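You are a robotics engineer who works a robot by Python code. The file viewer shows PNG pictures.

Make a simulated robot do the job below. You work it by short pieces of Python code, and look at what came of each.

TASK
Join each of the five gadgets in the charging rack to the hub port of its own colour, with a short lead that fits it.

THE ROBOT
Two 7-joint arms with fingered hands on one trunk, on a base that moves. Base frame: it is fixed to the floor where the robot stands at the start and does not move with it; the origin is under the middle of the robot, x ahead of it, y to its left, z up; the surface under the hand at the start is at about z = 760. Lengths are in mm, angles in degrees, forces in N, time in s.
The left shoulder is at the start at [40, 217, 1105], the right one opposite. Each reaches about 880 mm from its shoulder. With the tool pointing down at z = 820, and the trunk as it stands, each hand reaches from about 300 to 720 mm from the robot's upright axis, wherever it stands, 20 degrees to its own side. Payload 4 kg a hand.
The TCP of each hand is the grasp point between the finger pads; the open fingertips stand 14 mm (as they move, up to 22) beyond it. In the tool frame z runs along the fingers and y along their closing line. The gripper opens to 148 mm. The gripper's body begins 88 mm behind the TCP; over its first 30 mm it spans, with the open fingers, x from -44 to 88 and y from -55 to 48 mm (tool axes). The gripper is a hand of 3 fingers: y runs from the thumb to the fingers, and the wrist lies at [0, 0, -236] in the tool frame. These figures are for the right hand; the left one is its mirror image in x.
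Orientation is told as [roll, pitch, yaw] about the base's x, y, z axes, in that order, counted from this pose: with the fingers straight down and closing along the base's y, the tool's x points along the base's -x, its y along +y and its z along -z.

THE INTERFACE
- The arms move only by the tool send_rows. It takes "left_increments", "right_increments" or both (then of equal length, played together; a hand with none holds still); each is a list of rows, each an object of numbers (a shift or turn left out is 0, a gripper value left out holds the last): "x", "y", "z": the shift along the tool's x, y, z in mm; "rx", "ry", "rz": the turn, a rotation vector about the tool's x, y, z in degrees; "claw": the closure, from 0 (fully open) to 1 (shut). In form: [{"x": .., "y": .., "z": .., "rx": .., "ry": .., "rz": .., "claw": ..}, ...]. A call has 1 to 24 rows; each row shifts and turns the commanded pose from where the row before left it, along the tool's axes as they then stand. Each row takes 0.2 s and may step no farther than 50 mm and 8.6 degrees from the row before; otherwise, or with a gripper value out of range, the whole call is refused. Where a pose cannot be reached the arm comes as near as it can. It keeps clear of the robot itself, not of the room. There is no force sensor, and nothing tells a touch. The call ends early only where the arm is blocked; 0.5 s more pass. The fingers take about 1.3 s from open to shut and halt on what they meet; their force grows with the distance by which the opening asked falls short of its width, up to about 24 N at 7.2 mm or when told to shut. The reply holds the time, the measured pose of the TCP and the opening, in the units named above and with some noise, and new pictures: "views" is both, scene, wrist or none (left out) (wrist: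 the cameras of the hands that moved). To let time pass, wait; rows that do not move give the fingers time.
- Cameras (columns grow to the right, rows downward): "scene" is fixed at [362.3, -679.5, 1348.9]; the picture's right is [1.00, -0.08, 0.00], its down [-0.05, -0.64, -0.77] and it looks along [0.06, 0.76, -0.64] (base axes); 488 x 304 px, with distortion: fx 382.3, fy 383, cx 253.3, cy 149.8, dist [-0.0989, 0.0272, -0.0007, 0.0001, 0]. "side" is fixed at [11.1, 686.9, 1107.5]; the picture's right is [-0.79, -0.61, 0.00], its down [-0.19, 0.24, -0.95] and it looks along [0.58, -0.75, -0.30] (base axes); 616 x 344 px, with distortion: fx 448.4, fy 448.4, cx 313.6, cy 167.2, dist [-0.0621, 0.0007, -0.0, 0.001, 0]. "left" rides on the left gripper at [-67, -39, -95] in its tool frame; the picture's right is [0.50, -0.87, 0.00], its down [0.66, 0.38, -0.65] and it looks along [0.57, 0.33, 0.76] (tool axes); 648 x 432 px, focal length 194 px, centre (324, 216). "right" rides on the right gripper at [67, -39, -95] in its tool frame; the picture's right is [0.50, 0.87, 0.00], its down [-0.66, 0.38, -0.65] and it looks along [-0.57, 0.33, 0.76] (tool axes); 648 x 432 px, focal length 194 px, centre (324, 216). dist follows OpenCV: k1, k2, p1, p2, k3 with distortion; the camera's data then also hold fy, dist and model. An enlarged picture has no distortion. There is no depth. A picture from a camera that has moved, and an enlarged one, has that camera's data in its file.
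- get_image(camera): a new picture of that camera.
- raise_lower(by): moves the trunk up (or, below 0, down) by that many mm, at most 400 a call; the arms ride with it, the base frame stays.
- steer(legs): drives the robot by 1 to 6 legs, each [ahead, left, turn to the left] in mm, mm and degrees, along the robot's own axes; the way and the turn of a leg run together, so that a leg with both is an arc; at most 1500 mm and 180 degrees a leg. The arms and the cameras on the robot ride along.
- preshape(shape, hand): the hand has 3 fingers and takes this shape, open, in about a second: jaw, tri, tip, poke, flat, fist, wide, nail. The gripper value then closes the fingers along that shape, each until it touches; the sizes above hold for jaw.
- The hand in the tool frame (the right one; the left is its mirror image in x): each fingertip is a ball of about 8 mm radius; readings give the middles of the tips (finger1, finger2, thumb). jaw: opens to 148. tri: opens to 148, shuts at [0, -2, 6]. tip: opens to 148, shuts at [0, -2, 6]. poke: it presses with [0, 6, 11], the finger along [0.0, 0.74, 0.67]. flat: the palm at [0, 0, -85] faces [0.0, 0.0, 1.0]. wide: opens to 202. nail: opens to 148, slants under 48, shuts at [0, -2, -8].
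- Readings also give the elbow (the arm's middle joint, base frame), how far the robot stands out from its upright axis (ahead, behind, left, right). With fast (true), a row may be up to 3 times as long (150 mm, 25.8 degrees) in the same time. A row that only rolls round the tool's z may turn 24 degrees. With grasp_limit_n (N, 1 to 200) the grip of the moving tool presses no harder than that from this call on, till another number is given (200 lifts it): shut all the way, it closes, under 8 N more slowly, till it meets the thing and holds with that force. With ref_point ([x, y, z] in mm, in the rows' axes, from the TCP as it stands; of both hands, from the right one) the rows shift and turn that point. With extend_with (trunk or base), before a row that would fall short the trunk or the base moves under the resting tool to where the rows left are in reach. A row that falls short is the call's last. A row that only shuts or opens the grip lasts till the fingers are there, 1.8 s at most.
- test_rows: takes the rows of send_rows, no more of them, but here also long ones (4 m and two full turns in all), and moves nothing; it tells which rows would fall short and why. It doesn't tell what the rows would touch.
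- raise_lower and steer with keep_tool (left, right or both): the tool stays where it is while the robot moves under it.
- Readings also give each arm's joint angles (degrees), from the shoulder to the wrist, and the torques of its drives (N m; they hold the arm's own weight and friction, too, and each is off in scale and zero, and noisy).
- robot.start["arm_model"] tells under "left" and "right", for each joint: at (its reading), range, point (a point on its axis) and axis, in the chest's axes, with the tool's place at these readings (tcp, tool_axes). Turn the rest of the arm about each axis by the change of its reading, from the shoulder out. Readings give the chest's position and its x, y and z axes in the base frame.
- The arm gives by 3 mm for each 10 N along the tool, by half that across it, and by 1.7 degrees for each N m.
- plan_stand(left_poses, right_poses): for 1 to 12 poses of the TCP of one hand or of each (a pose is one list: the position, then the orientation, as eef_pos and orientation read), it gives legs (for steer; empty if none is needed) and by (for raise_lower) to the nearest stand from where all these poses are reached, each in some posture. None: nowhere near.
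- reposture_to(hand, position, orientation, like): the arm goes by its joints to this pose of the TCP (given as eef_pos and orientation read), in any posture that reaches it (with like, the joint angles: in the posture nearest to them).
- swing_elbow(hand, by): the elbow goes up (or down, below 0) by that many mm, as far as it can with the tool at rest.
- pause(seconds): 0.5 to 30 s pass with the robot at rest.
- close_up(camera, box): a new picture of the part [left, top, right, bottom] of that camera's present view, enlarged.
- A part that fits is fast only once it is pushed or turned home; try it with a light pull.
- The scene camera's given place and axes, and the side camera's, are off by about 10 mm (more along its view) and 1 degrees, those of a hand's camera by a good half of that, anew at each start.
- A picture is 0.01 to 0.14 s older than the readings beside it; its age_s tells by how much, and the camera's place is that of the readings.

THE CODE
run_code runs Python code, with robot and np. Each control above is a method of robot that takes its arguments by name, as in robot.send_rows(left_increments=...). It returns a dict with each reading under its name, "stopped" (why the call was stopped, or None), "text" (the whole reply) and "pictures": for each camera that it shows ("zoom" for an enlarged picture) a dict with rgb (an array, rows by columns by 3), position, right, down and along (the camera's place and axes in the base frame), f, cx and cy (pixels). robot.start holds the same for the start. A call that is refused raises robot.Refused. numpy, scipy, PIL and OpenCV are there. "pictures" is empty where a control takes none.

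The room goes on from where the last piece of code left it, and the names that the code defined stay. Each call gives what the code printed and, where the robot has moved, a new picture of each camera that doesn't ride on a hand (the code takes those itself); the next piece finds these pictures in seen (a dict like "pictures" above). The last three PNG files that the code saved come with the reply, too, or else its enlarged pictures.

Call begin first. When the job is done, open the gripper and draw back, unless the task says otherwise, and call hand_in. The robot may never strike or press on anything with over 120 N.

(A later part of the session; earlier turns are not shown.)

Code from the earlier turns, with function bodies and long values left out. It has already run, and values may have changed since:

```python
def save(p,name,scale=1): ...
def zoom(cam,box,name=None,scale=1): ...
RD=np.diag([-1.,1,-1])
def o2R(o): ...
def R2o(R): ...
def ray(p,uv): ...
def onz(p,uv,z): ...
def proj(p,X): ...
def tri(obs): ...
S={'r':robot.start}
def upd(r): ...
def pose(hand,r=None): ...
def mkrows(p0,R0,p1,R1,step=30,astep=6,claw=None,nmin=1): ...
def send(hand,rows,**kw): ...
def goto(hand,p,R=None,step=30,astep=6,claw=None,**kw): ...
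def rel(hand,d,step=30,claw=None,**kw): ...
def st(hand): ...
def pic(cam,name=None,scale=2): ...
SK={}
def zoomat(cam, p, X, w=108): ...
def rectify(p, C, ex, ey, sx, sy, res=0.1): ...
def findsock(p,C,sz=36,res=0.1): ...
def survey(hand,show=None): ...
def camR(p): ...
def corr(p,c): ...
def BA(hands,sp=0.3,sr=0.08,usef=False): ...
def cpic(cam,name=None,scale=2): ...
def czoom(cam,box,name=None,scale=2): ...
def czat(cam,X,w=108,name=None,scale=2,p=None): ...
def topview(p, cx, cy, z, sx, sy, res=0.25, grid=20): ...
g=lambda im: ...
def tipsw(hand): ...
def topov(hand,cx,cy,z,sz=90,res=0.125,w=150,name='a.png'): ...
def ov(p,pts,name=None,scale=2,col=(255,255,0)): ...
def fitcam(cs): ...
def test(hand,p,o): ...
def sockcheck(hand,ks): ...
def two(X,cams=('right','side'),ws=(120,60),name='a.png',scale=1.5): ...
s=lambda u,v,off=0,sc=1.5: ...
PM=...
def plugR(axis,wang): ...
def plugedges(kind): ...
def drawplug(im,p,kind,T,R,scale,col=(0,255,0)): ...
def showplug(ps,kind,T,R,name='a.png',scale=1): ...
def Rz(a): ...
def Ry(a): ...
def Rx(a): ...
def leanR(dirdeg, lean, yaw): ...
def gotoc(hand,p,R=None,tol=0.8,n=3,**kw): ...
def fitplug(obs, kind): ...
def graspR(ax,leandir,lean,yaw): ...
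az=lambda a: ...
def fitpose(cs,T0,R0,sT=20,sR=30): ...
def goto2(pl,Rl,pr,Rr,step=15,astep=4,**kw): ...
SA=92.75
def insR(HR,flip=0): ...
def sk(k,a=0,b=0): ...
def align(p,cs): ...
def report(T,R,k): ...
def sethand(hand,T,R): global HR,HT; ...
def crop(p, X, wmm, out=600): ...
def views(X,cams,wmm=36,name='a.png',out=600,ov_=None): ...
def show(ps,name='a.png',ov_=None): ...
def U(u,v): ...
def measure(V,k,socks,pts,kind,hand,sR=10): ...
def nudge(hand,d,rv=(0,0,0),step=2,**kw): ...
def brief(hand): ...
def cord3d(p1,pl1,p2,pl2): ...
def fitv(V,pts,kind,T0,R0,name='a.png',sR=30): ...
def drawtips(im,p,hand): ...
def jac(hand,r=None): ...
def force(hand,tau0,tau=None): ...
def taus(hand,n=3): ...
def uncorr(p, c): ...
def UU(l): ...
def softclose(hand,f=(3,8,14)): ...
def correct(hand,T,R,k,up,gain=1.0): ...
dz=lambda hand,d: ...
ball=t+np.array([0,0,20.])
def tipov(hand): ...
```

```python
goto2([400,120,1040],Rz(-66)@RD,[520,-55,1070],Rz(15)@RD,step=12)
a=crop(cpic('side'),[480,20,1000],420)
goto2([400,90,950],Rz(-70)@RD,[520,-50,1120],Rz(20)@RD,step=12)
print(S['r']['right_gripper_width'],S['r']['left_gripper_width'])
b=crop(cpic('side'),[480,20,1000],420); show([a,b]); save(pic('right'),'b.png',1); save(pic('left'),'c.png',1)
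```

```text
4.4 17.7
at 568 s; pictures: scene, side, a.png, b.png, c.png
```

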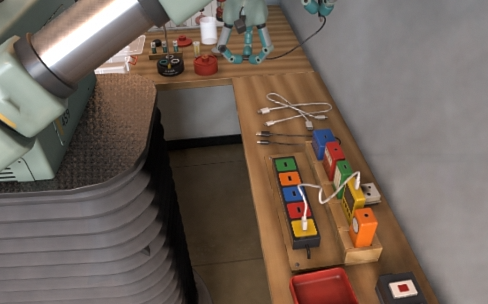

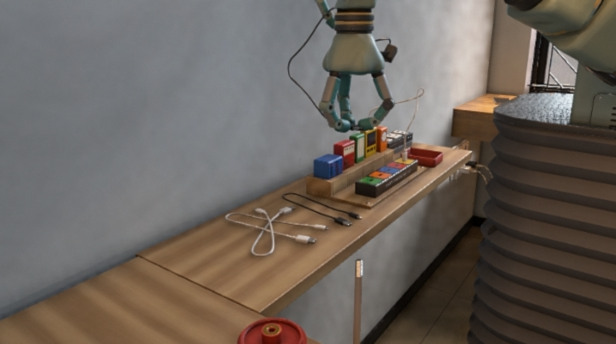

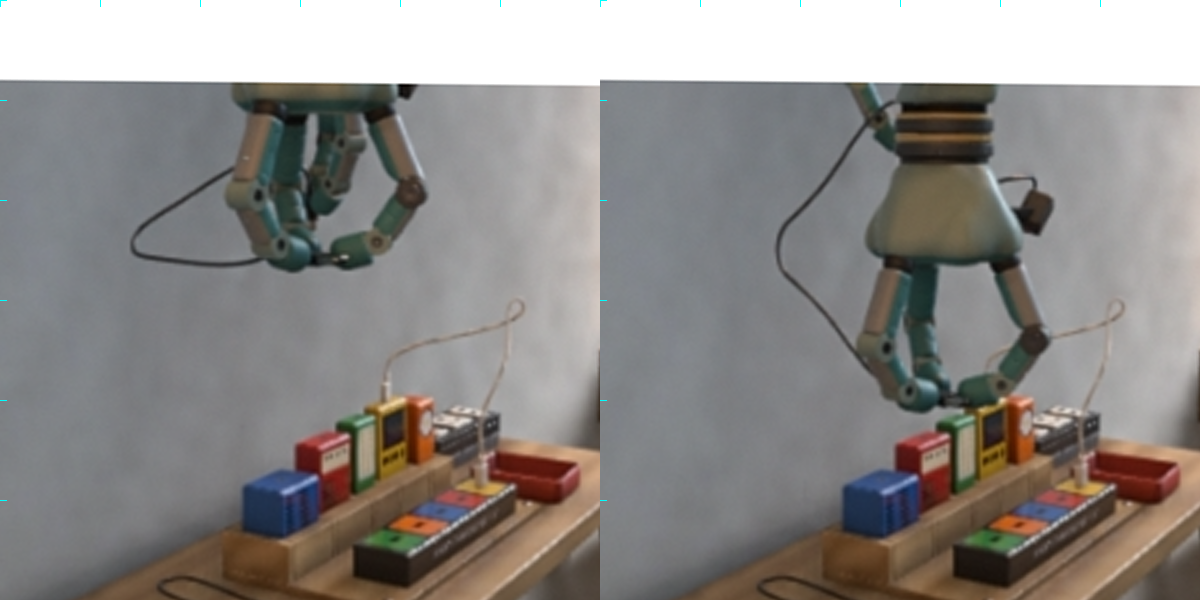

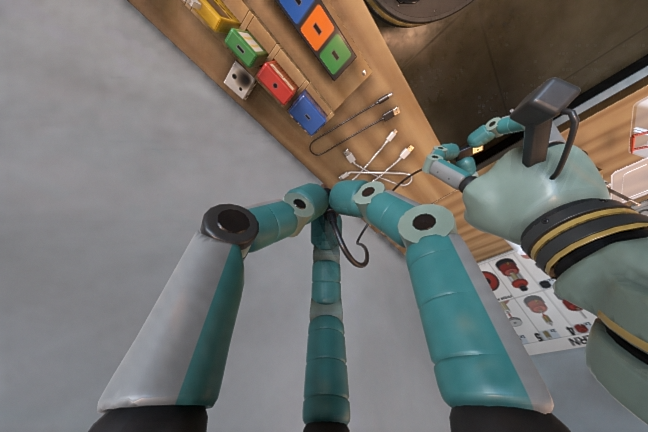

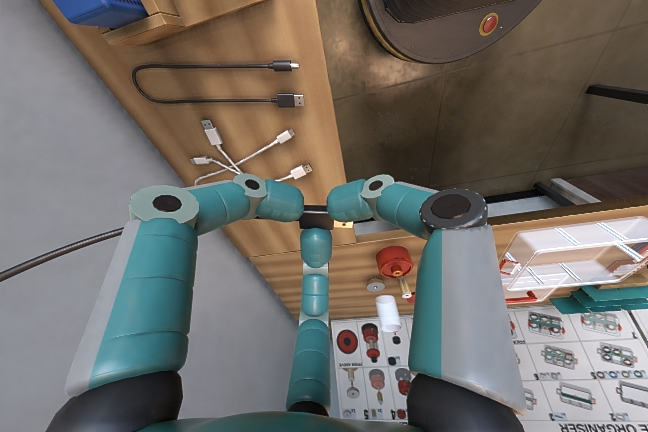

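```python
goto('left',[420,75,880],step=10)
a=crop(cpic('side'),[480,40,950],360)
send('left',[{'claw':0.8},{'claw':0.7},{'claw':0.55},{'claw':0.4}]); upd(robot.pause(seconds=1.0))
b=crop(cpic('side'),[480,40,950],360); show([a,b]); save(pic('left'),'c.png',1); print(S['r']['right_gripper_width'])
```

```text
4.1
at 575 s; pictures: scene, side, a.png, c.png
```

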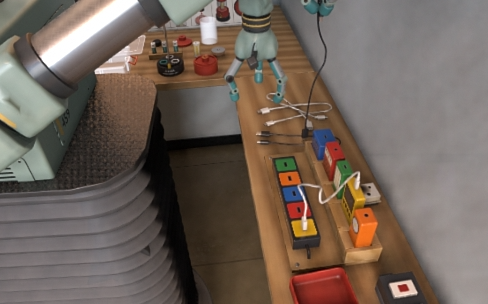

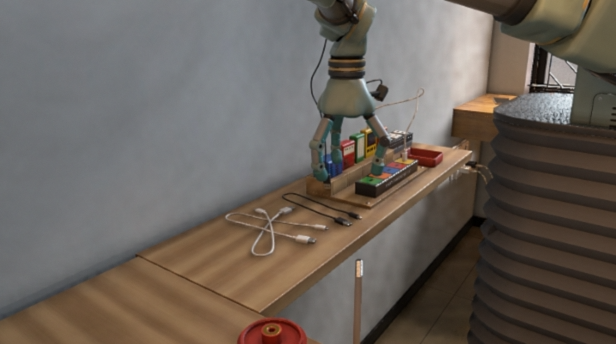

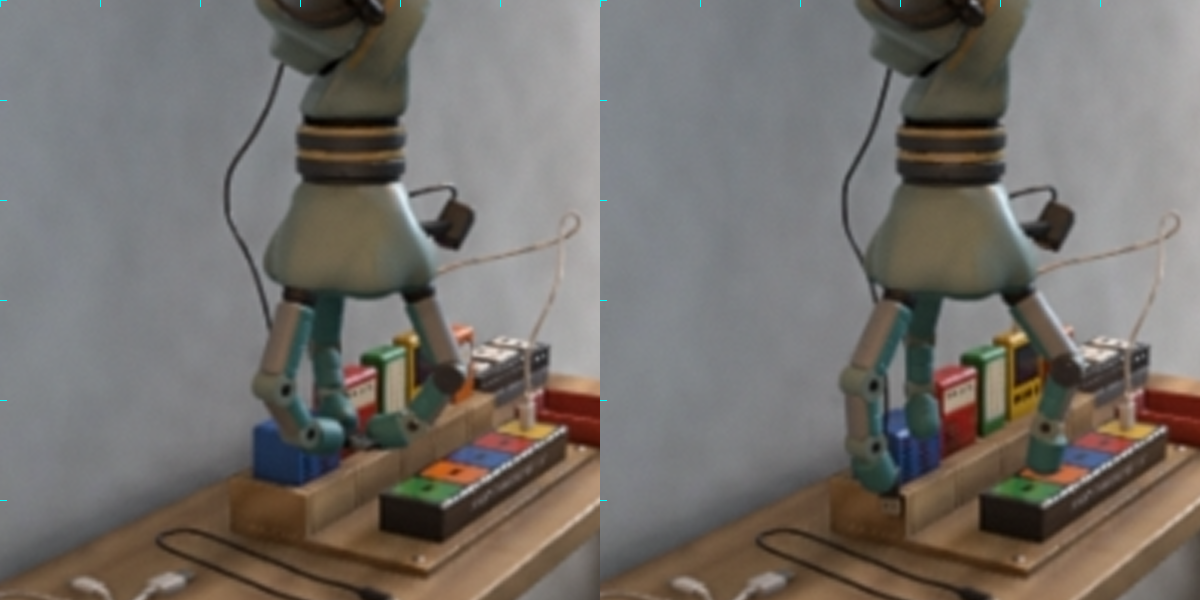

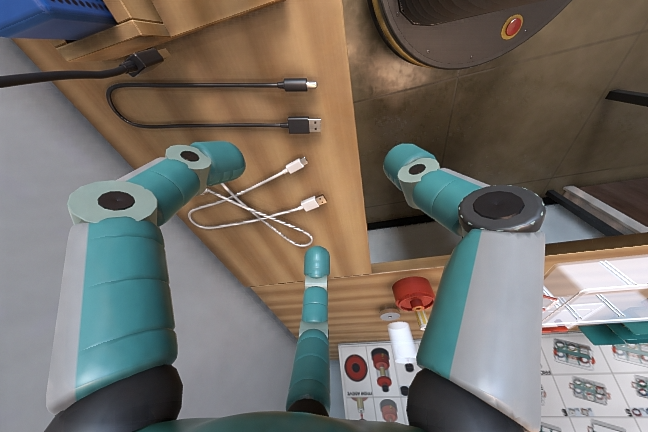

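```python
print(test('right',np.array([510,-35,1155.]),Rz(20)@RD)['text'])
goto2([420,180,930],None,[510,-35,1155],None,step=12)
upd(robot.preshape(shape='tip',hand='left'))
goto('left',[450,190,930],Rz(20)@RD,astep=8,claw=0.6)
goto('left',[470,160,900],leanR(90,20,90),astep=8)
print(pose('right')[0],S['r']['left_joint angles'],S['r']['left_elbow'])
V=views([500,25,860],('side','left','scene'),120)
```

```text
every row is in reach
right fingertips at the last pose, as now bent (base frame): [[499.0, -32.0, 1151.0], [517.0, -25.0, 1151.0], [512.0, -42.0, 1152.0]]
[ 511.1  -34.8 1157.6] [106.3, 63.4, -108.5, 101.4, -92.9, 87.3, 7.6] [223.1, 380.1, 1149.1]
at 585 s; pictures: scene, side, a.png
```

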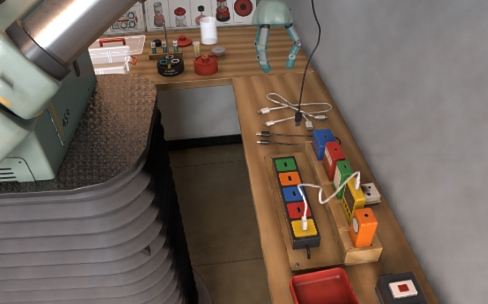

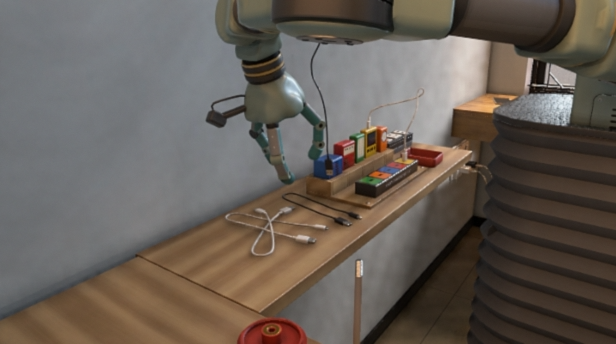

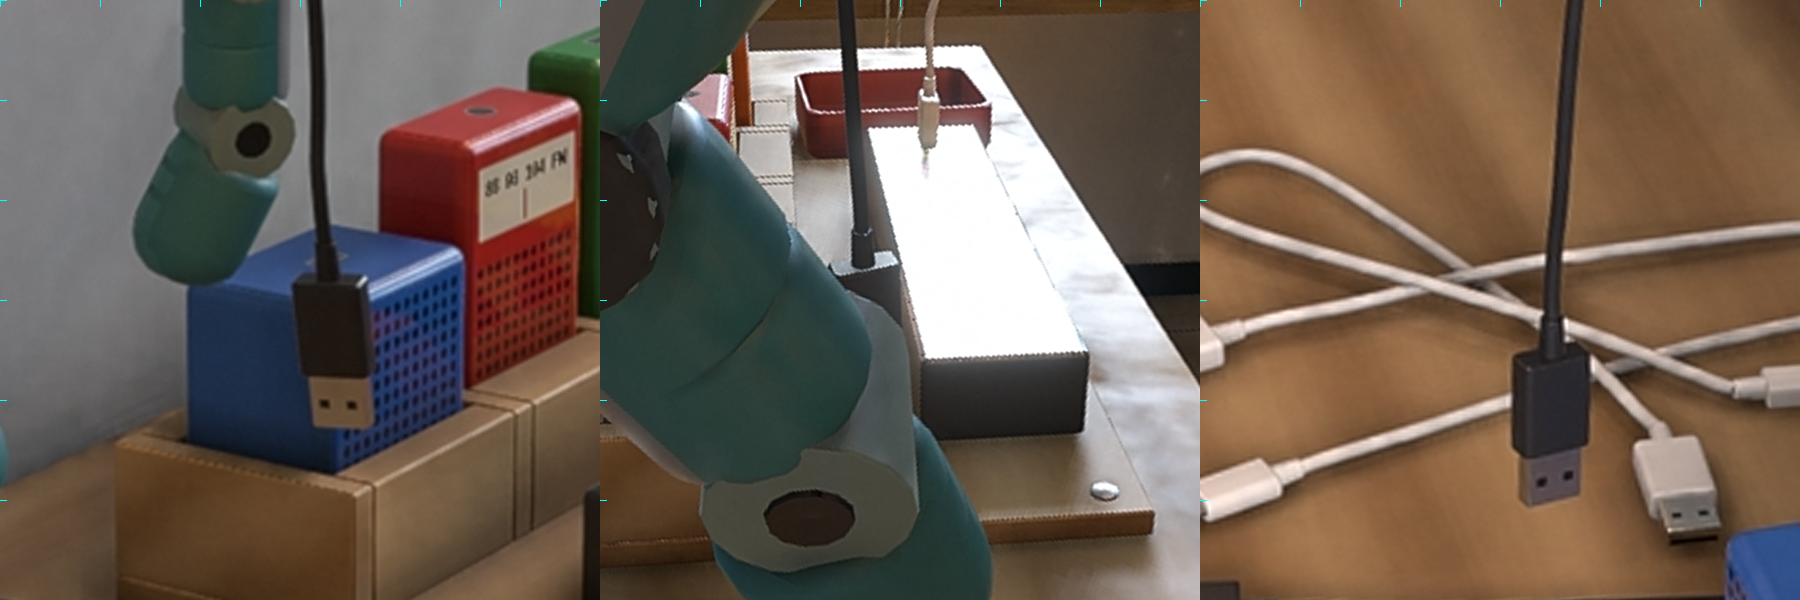

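```python
T,R=fitv(V,[(314,428,(6,-2.25,0)),(374,425,(-6,-2.25,0)),(325,243,(0,0,-40)),(295,283,(7.5,-3.75,-32.5)),(368,279,(-7.5,-3.75,-32.5)),(862,233,(0,0,-40)),(1525,506,(-6,2.25,0)),(1580,499,(6,2.25,0)),(1552,320,(0,0,-40))],'A',np.array([495,22,835.]),plugR([0,0,-1],20))
C=cord3d(V[0],[(320,200),(316,100),(316,10)],V[1],[U(862,233),U(853,120),U(846,0)])
```

```text
res mm [ 0.71 -0.28 -0.07  0.3   0.74 -0.43 -0.52 -0.16 -0.88  0.47  0.29  0.11  0.54  0.8  -0.6  -0.92  0.32  0.09]
tip [504.58   2.03 826.9 ] axis [-0.05 -0.1  -0.99] width az 22.1
[320 200] [507.58   7.8  875.75] 0.2
[316 100] [508.72   7.75 896.28] 0.1
[316  10] [509.45   6.78 914.49] 0.2
at 585 s; pictures: a.png
```

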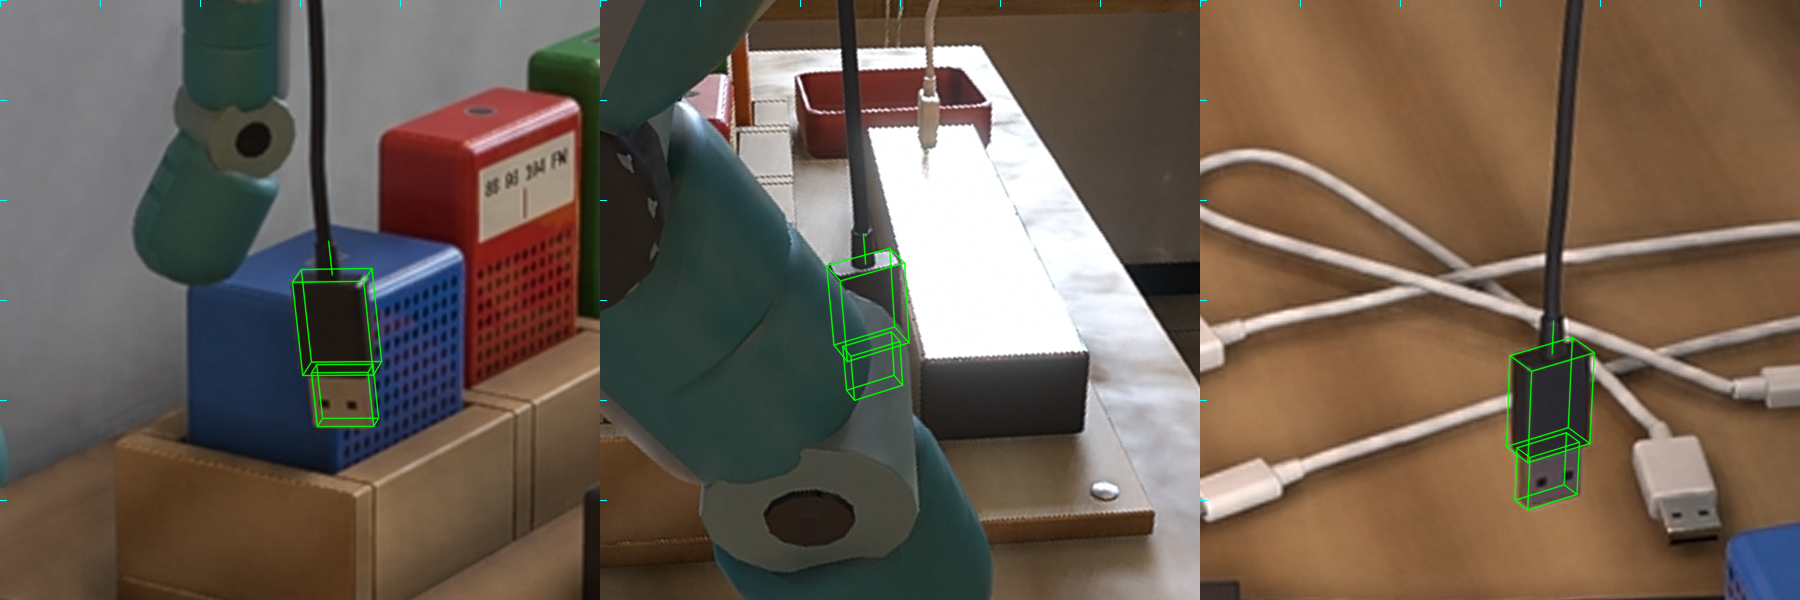

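```python
Rg=leanR(135,24,110); ball=T-23.5*R[:,2]; pg=ball-6*Rg[:,2]
goto('left',pg+70*az(135)+[0,0,15],Rg,step=15,claw=0.6)
gotoc('left',pg,Rg,step=8)
send('left',[{'claw':0.7}]); upd(robot.pause(seconds=0.5))
print(pose('left')[0],pg,S['r']['left_joint angles'],S['r']['left_shape'])
V=views(ball,('side','left','scene'),80,ov_=tipov('left'))
```

```text
[503.9   6.9 854.8] [504.13   6.1  855.73] [95.6, 48.0, -103.9, 117.8, -122.2, 68.5, 75.2] tip
at 591 s; pictures: scene, side, a.png
```

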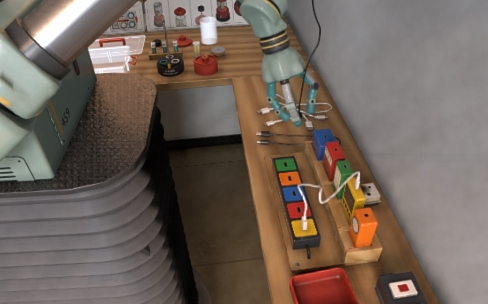

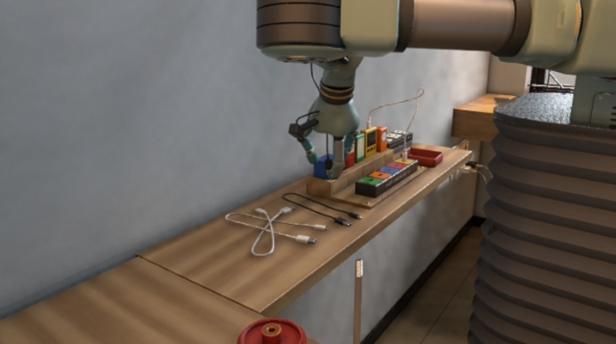

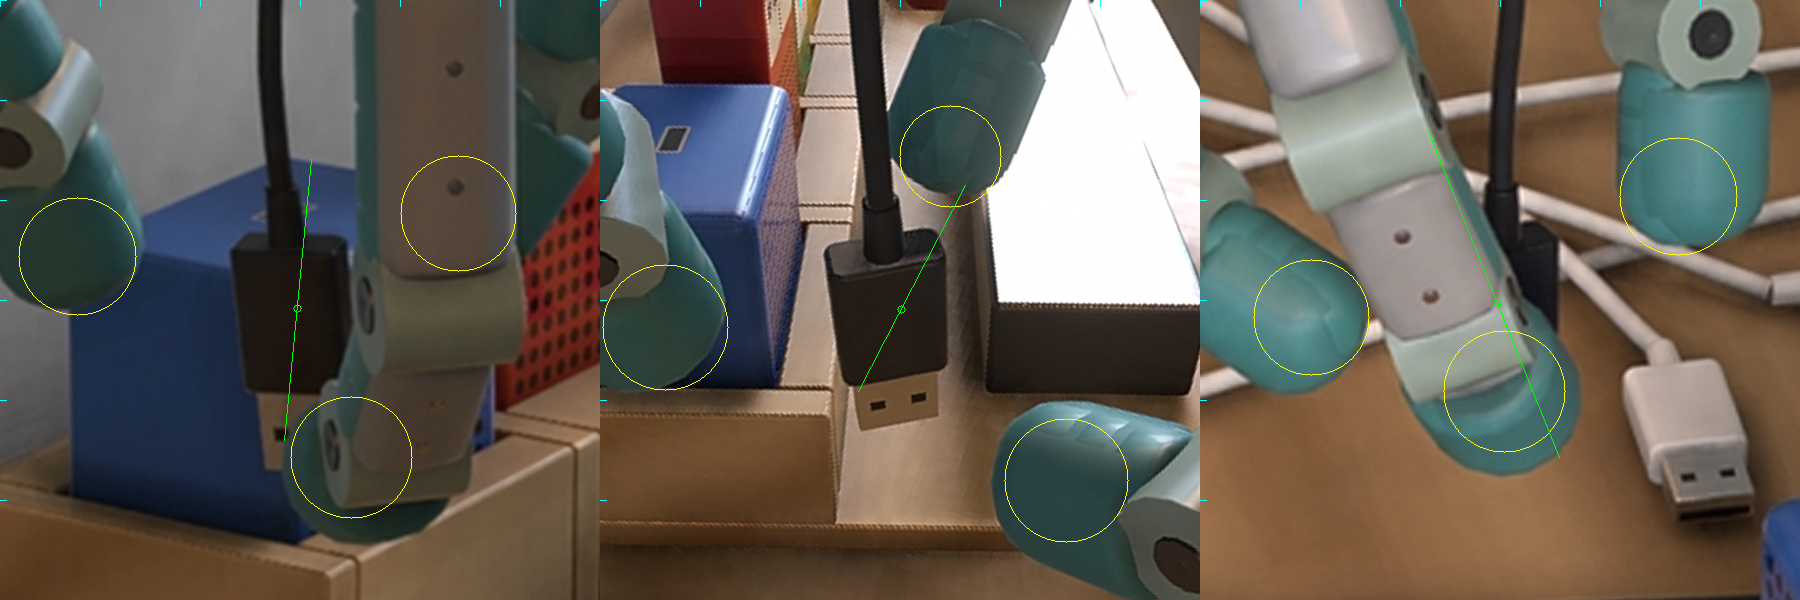

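```python
rel('left',[2.5,0.5,0.8])
softclose('left',(3,8))
V=views(ball,('side','left','scene'),70,ov_=tipov('left'))
```

```text
5.6 [[-9.2, 5.1, 5.9], [11.4, 6.3, 6.2], [0.4, -8.1, 4.5]]
4.6 [[-8.3, 3.9, 6.7], [9.8, 4.5, 5.3], [0.4, -7.4, 5.1]]
at 596 s; pictures: scene, side, a.png
```

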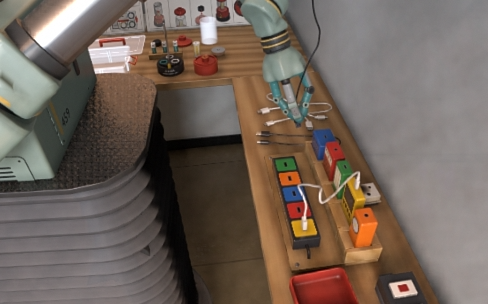

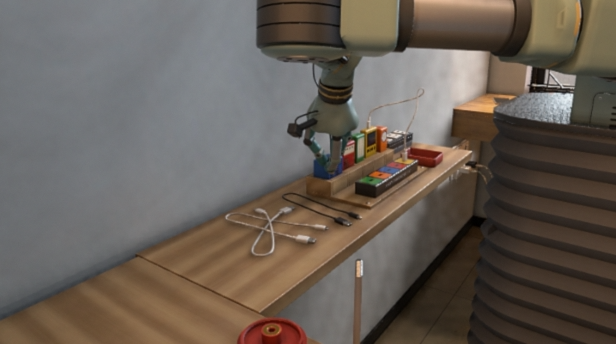

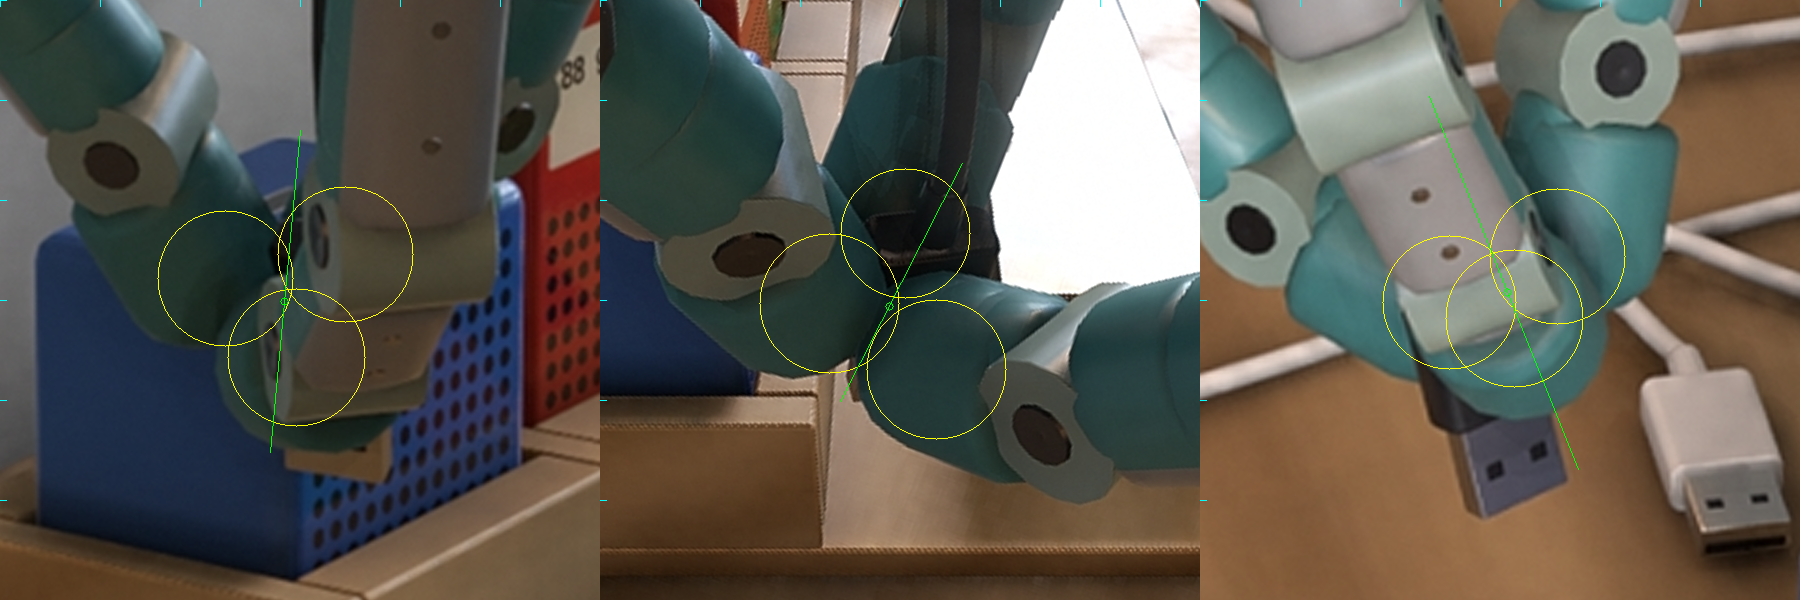

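```python
goto2([450,70,920],leanR(135,10,110),[545,-105,1070],Rz(20)@RD,step=10)
goto2([450,45,930],leanR(135,5,110),[557,-124,925],Rz(20)@RD,step=10)
print(S['r']['right_gripper_width'],S['r']['left_gripper_width'],S['r']['left_elbow'])
V=views(SK['gR']+[0,0,35],('right','side','left'),90,ov_=tipov('right'))
```

```text
3.2 4.9 [298.5, 300.6, 1203.5]
at 604 s; pictures: scene, side, a.png
```

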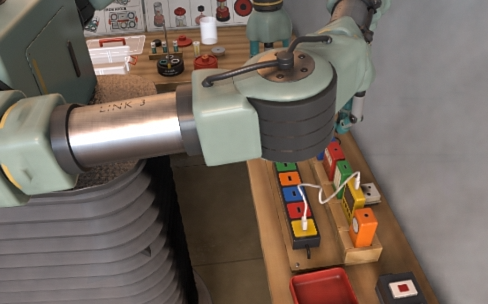

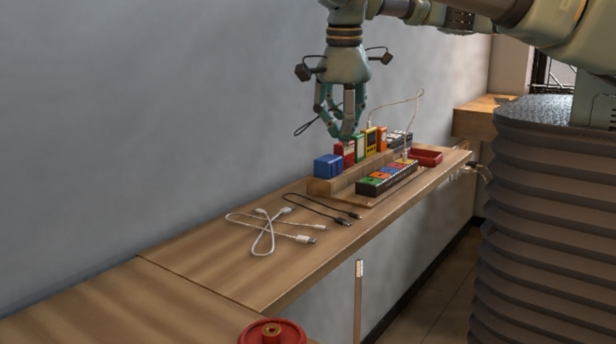

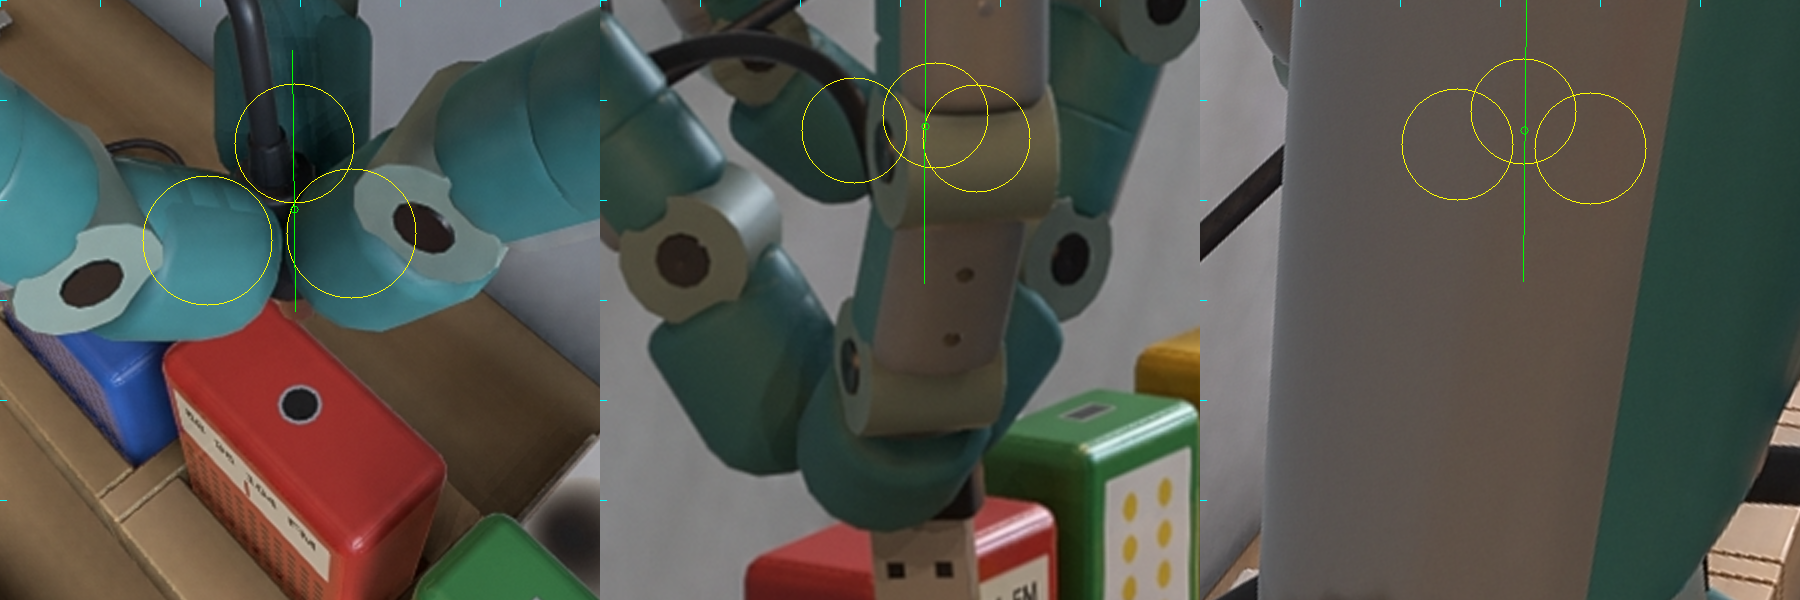

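```python
goto2([390,0,915],Rz(150)@RD,[557,-124,900],None,step=10)
print(S['r']['right_gripper_width'],S['r']['left_gripper_width'],S['r']['left_elbow'])
V=views(SK['gR']+[0,0,20],('right','side','left'),60,ov_=tipov('right'))
```

```text
3.3 4.9 [333.3, 269.9, 1191.3]
at 607 s; pictures: scene, side, a.png
```

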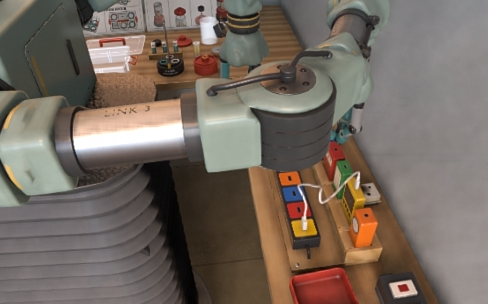

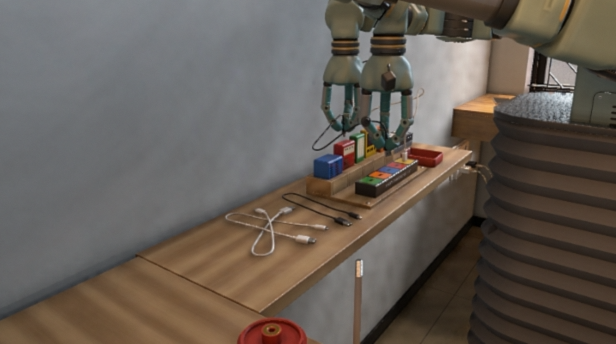

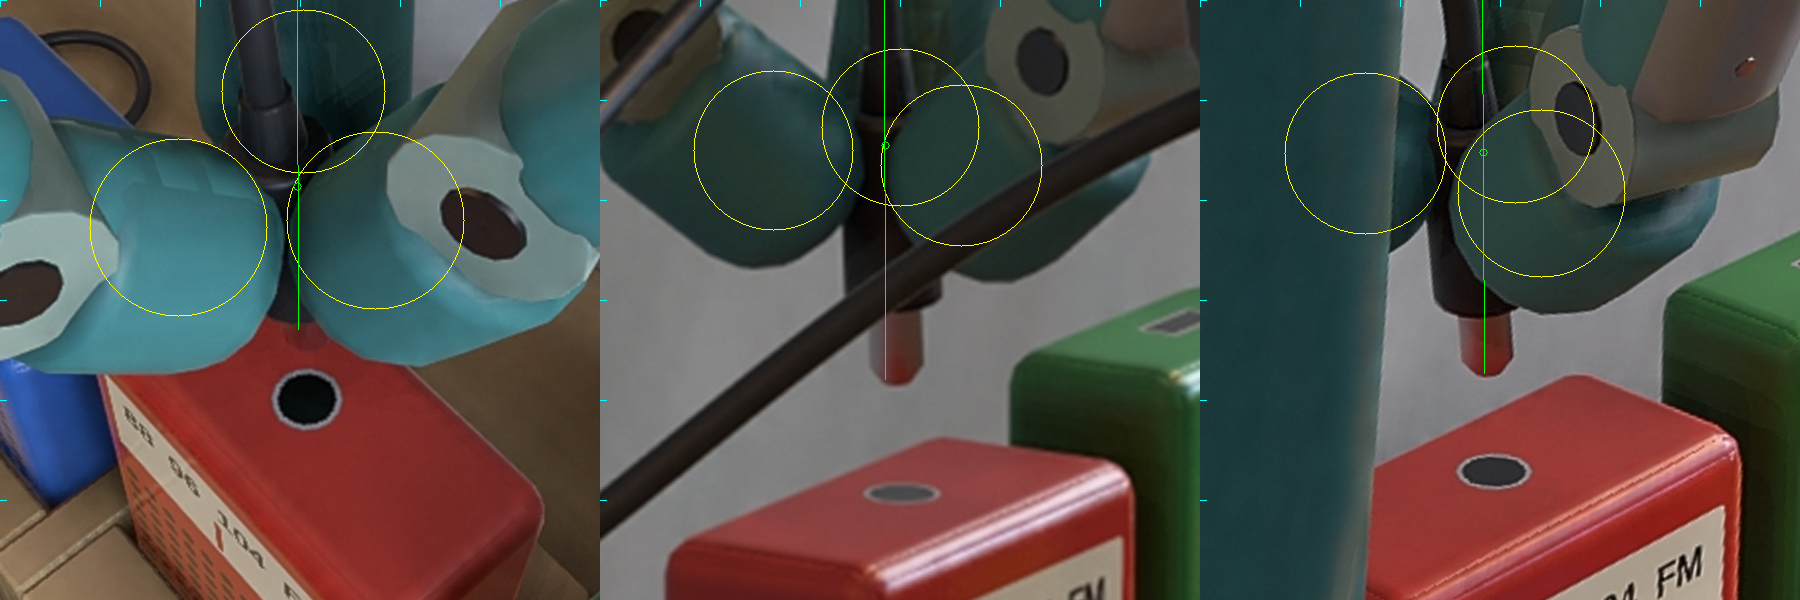

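```python
PM['B'].update(ml=8.6,bl=20,rl=6)
tp,tR=pose('right'); HT=np.array([0,0,29.]); HR=tR.T@plugR([0,0,-1],SA)
T,R=measure(V,'gR',[(306,400),(902,493),(1494,471)],[(303,339,(0,0,0)),(897,382,(0,0,0)),(1488,371,(0,0,0)),(265,97,(0,0,-34.6)),(885,48,(0,0,-34.6)),(1467,65,(0,0,-34.6)),(1482,300,(0,0,-8.6))],'B','right')
sethand('right',T,R)
```

```text
align [-0.68 -0.14] res px [-0. -0.]
align [-0.2   0.05] res px [-0. -0.]
align [0.62 0.6 ] res px [ 0. -0.]
res mm [-0.18  0.01 -0.01 -0.1  -0.06 -0.04 -0.04  0.33 -0.07  0.5  -0.14 -0.34  0.02 -0.29]
tip off: along(y) 0.88 across(x) 0.06 up 11.78 | axis lean y -6.3 x 1.4 | twist -0.1
in hand [ 0.92 -0.18 30.25] axis [ 0.01 -0.11  0.99] width az 107.6
at 607 s; pictures: a.png
```

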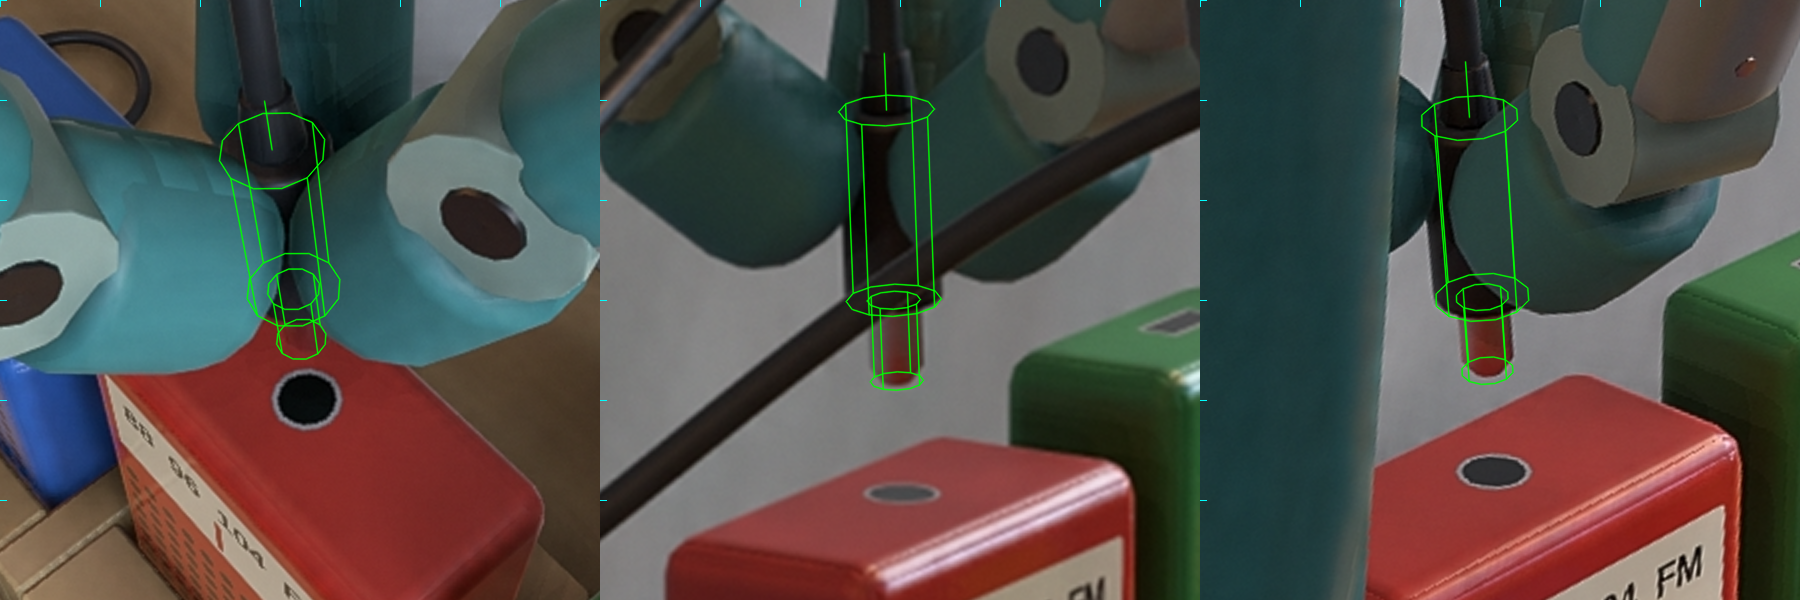

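```python
correct('right',T,R,'gR',3.0)
V=views(SK['gR']+[0,0,15],('right','side','left'),45)
```

```text
move [-0.02 -0.89 -8.78] turn [6.26 1.72 0.  ]
at 608 s; pictures: scene, side, a.png
```

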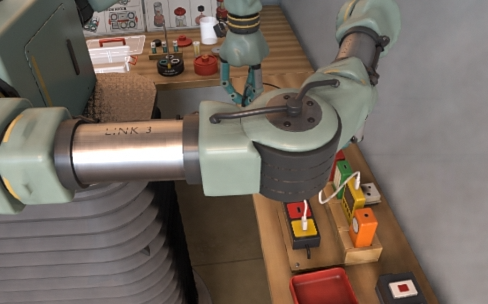

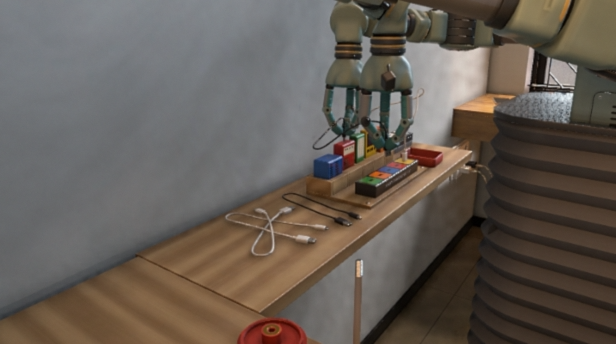

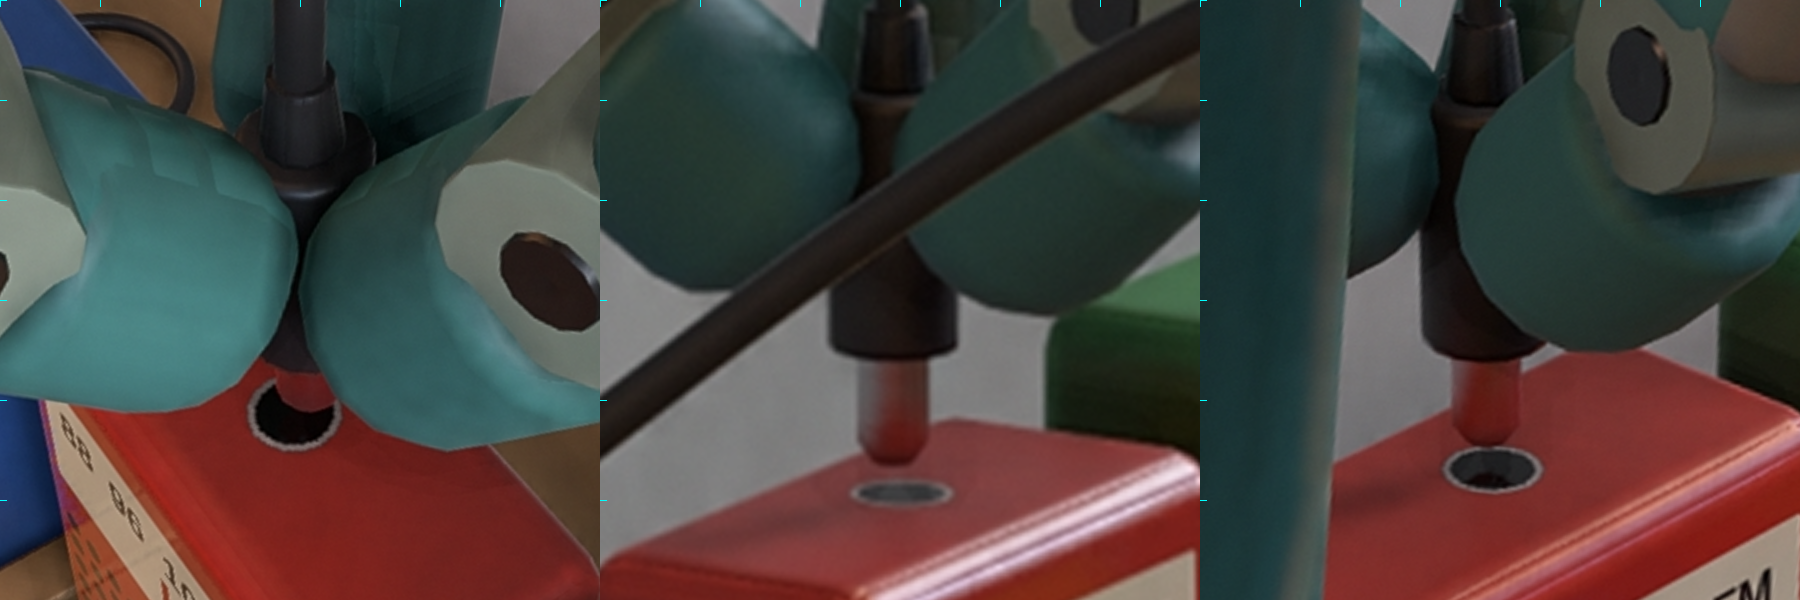

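```python
tau0=np.array(S['r']['right_joint torques'])
send('right',[dz('right',[-1.1,0.1,-1.0]),{},dz('right',[0,0,-2.0]),dz('right',[0,0,-2.0]),{}])
print(pose('right')[0],force('right',tau0))
V=views(SK['gR']+[0,0,15],('right','side','left'),45)
```

```text
[ 557.8 -126.8  885.3] [ 0.5  -0.51 -3.15]
at 610 s; pictures: scene, side, a.png
```

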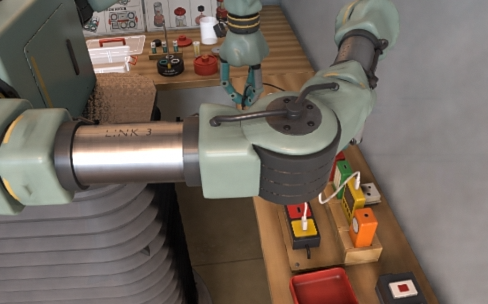

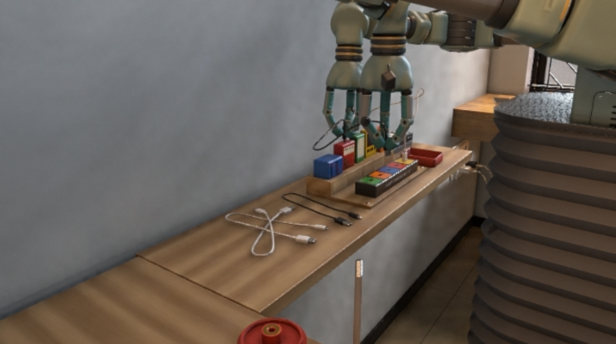

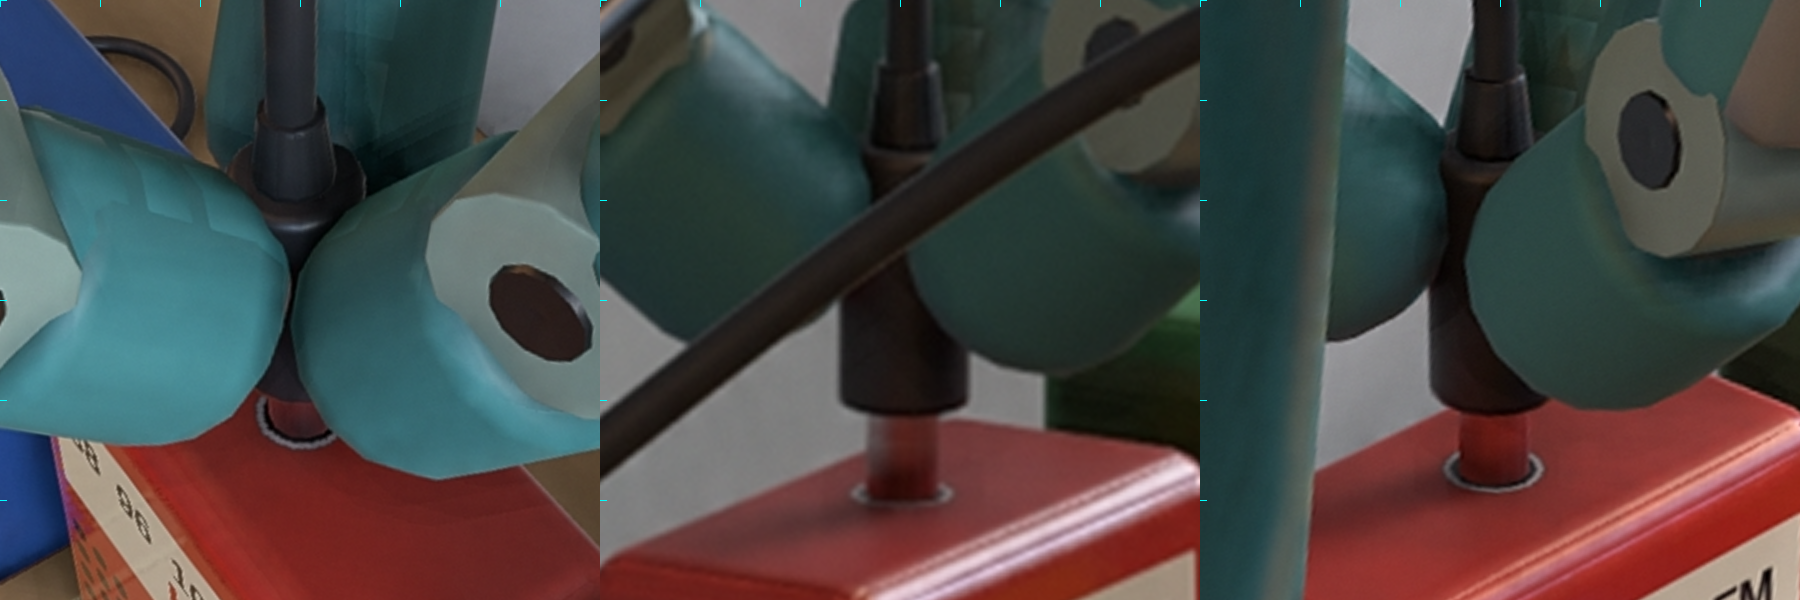

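```python
send('right',[{'claw':1.0},{}],grasp_limit_n=22)
for i in range(6):
    send('right',[dz('right',[0,0,-2.0]),{}])
    F=force('right',tau0); print(pose('right')[0],F,S['r']['right_gripper_width'])
    if F[2]<-14: break
V=views(SK['gR']+[0,0,15],('right','side','left'),45)
```

```text
[ 557.1 -126.5  883.5] [ 0.29 -0.33 -3.31] 4.7
[ 556.2 -127.   883.4] [ 0.76  0.43 -6.07] 4.7
[ 558.3 -126.4  884. ] [ 0.58 -0.36 -7.59] 4.5
[ 556.2 -126.1  882.2] [ 0.36  1.29 -9.99] 4.4
[ 558.  -126.7  879.6] [ 0.16  0.3  -8.79] 4.4
[ 556.8 -126.9  878.1] [-0.13 -0.86 -8.19] 4.3
at 615 s; pictures: scene, side, a.png
```

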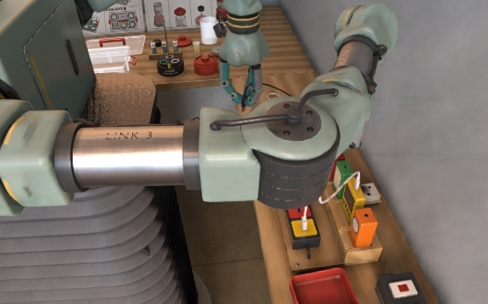

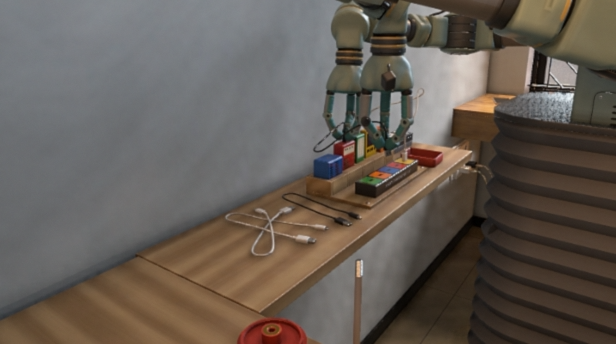

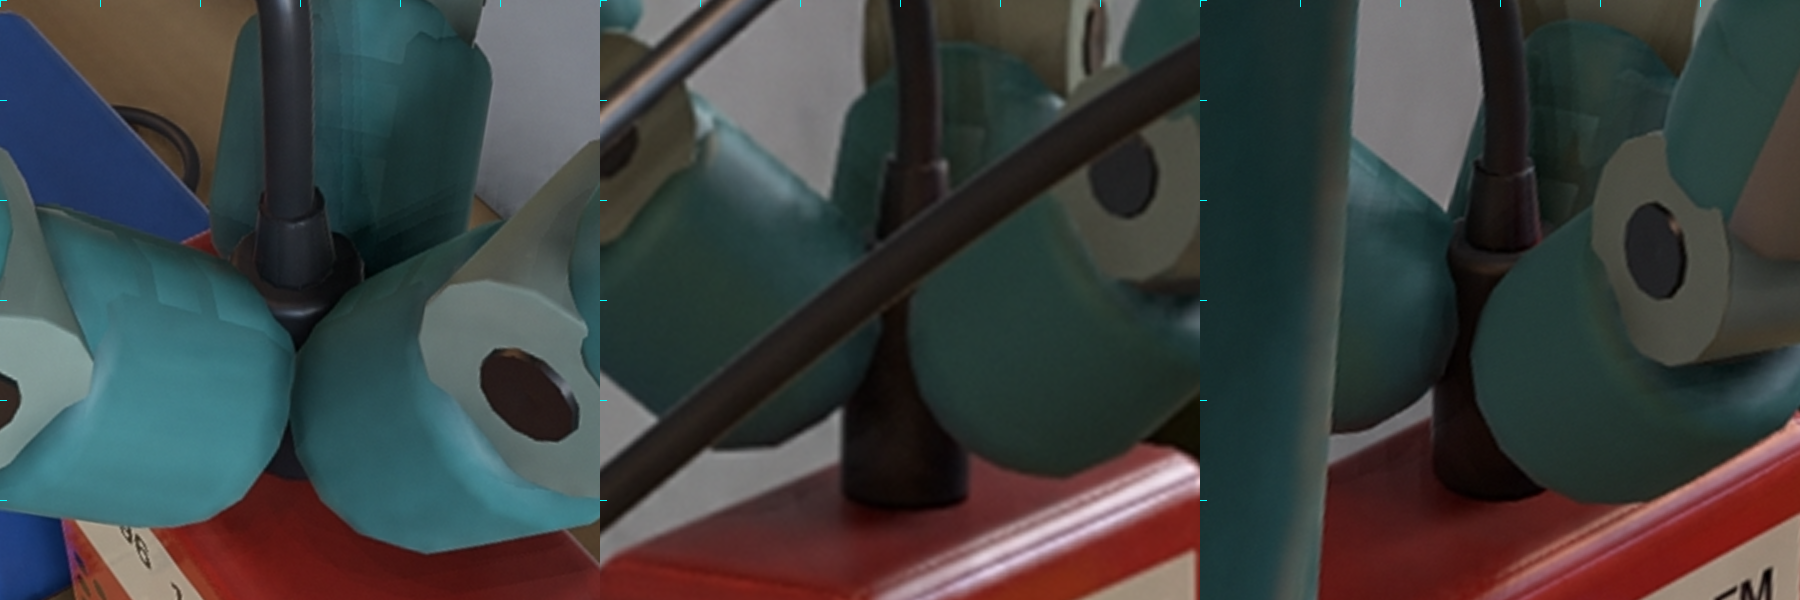

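```python
for i in range(2):
    send('right',[dz('right',[0.4,0.2,-2.0]),{}])
    F=force('right',tau0); print(pose('right')[0],F,S['r']['right_gripper_width'])
for i in range(5):
    send('right',[dz('right',[0,0,2.2]),{}])
    F=force('right',tau0); print(pose('right')[0],F,S['r']['right_gripper_width'])
    if F[2]>-3: break
send('right',[{'claw':0.85},{'claw':0.75},{'claw':0.65},{}]); upd(robot.pause(seconds=0.5))
V=views(SK['gR']+[0,0,15],('right','side','left'),50)
V2=views([500,-60,900],('right','side','left'),300,name='b.png')
```

```text
[ 556.9 -126.9  877.8] [  0.47   0.13 -10.92] 4.3
[ 557.1 -126.9  877.1] [  0.02  -0.07 -13.81] 4.4
[ 557.6 -126.9  877.2] [  0.43  -0.17 -10.98] 4.4
[ 557.3 -126.9  877.4] [-0.19 -1.22 -7.89] 4.2
[ 558.6 -127.2  878.1] [ 0.33 -0.47 -3.16] 4.1
[ 557.  -125.4  878.7] [ 0.25 -0.41  0.91] 4.2
at 621 s; pictures: scene, side, a.png, b.png
```

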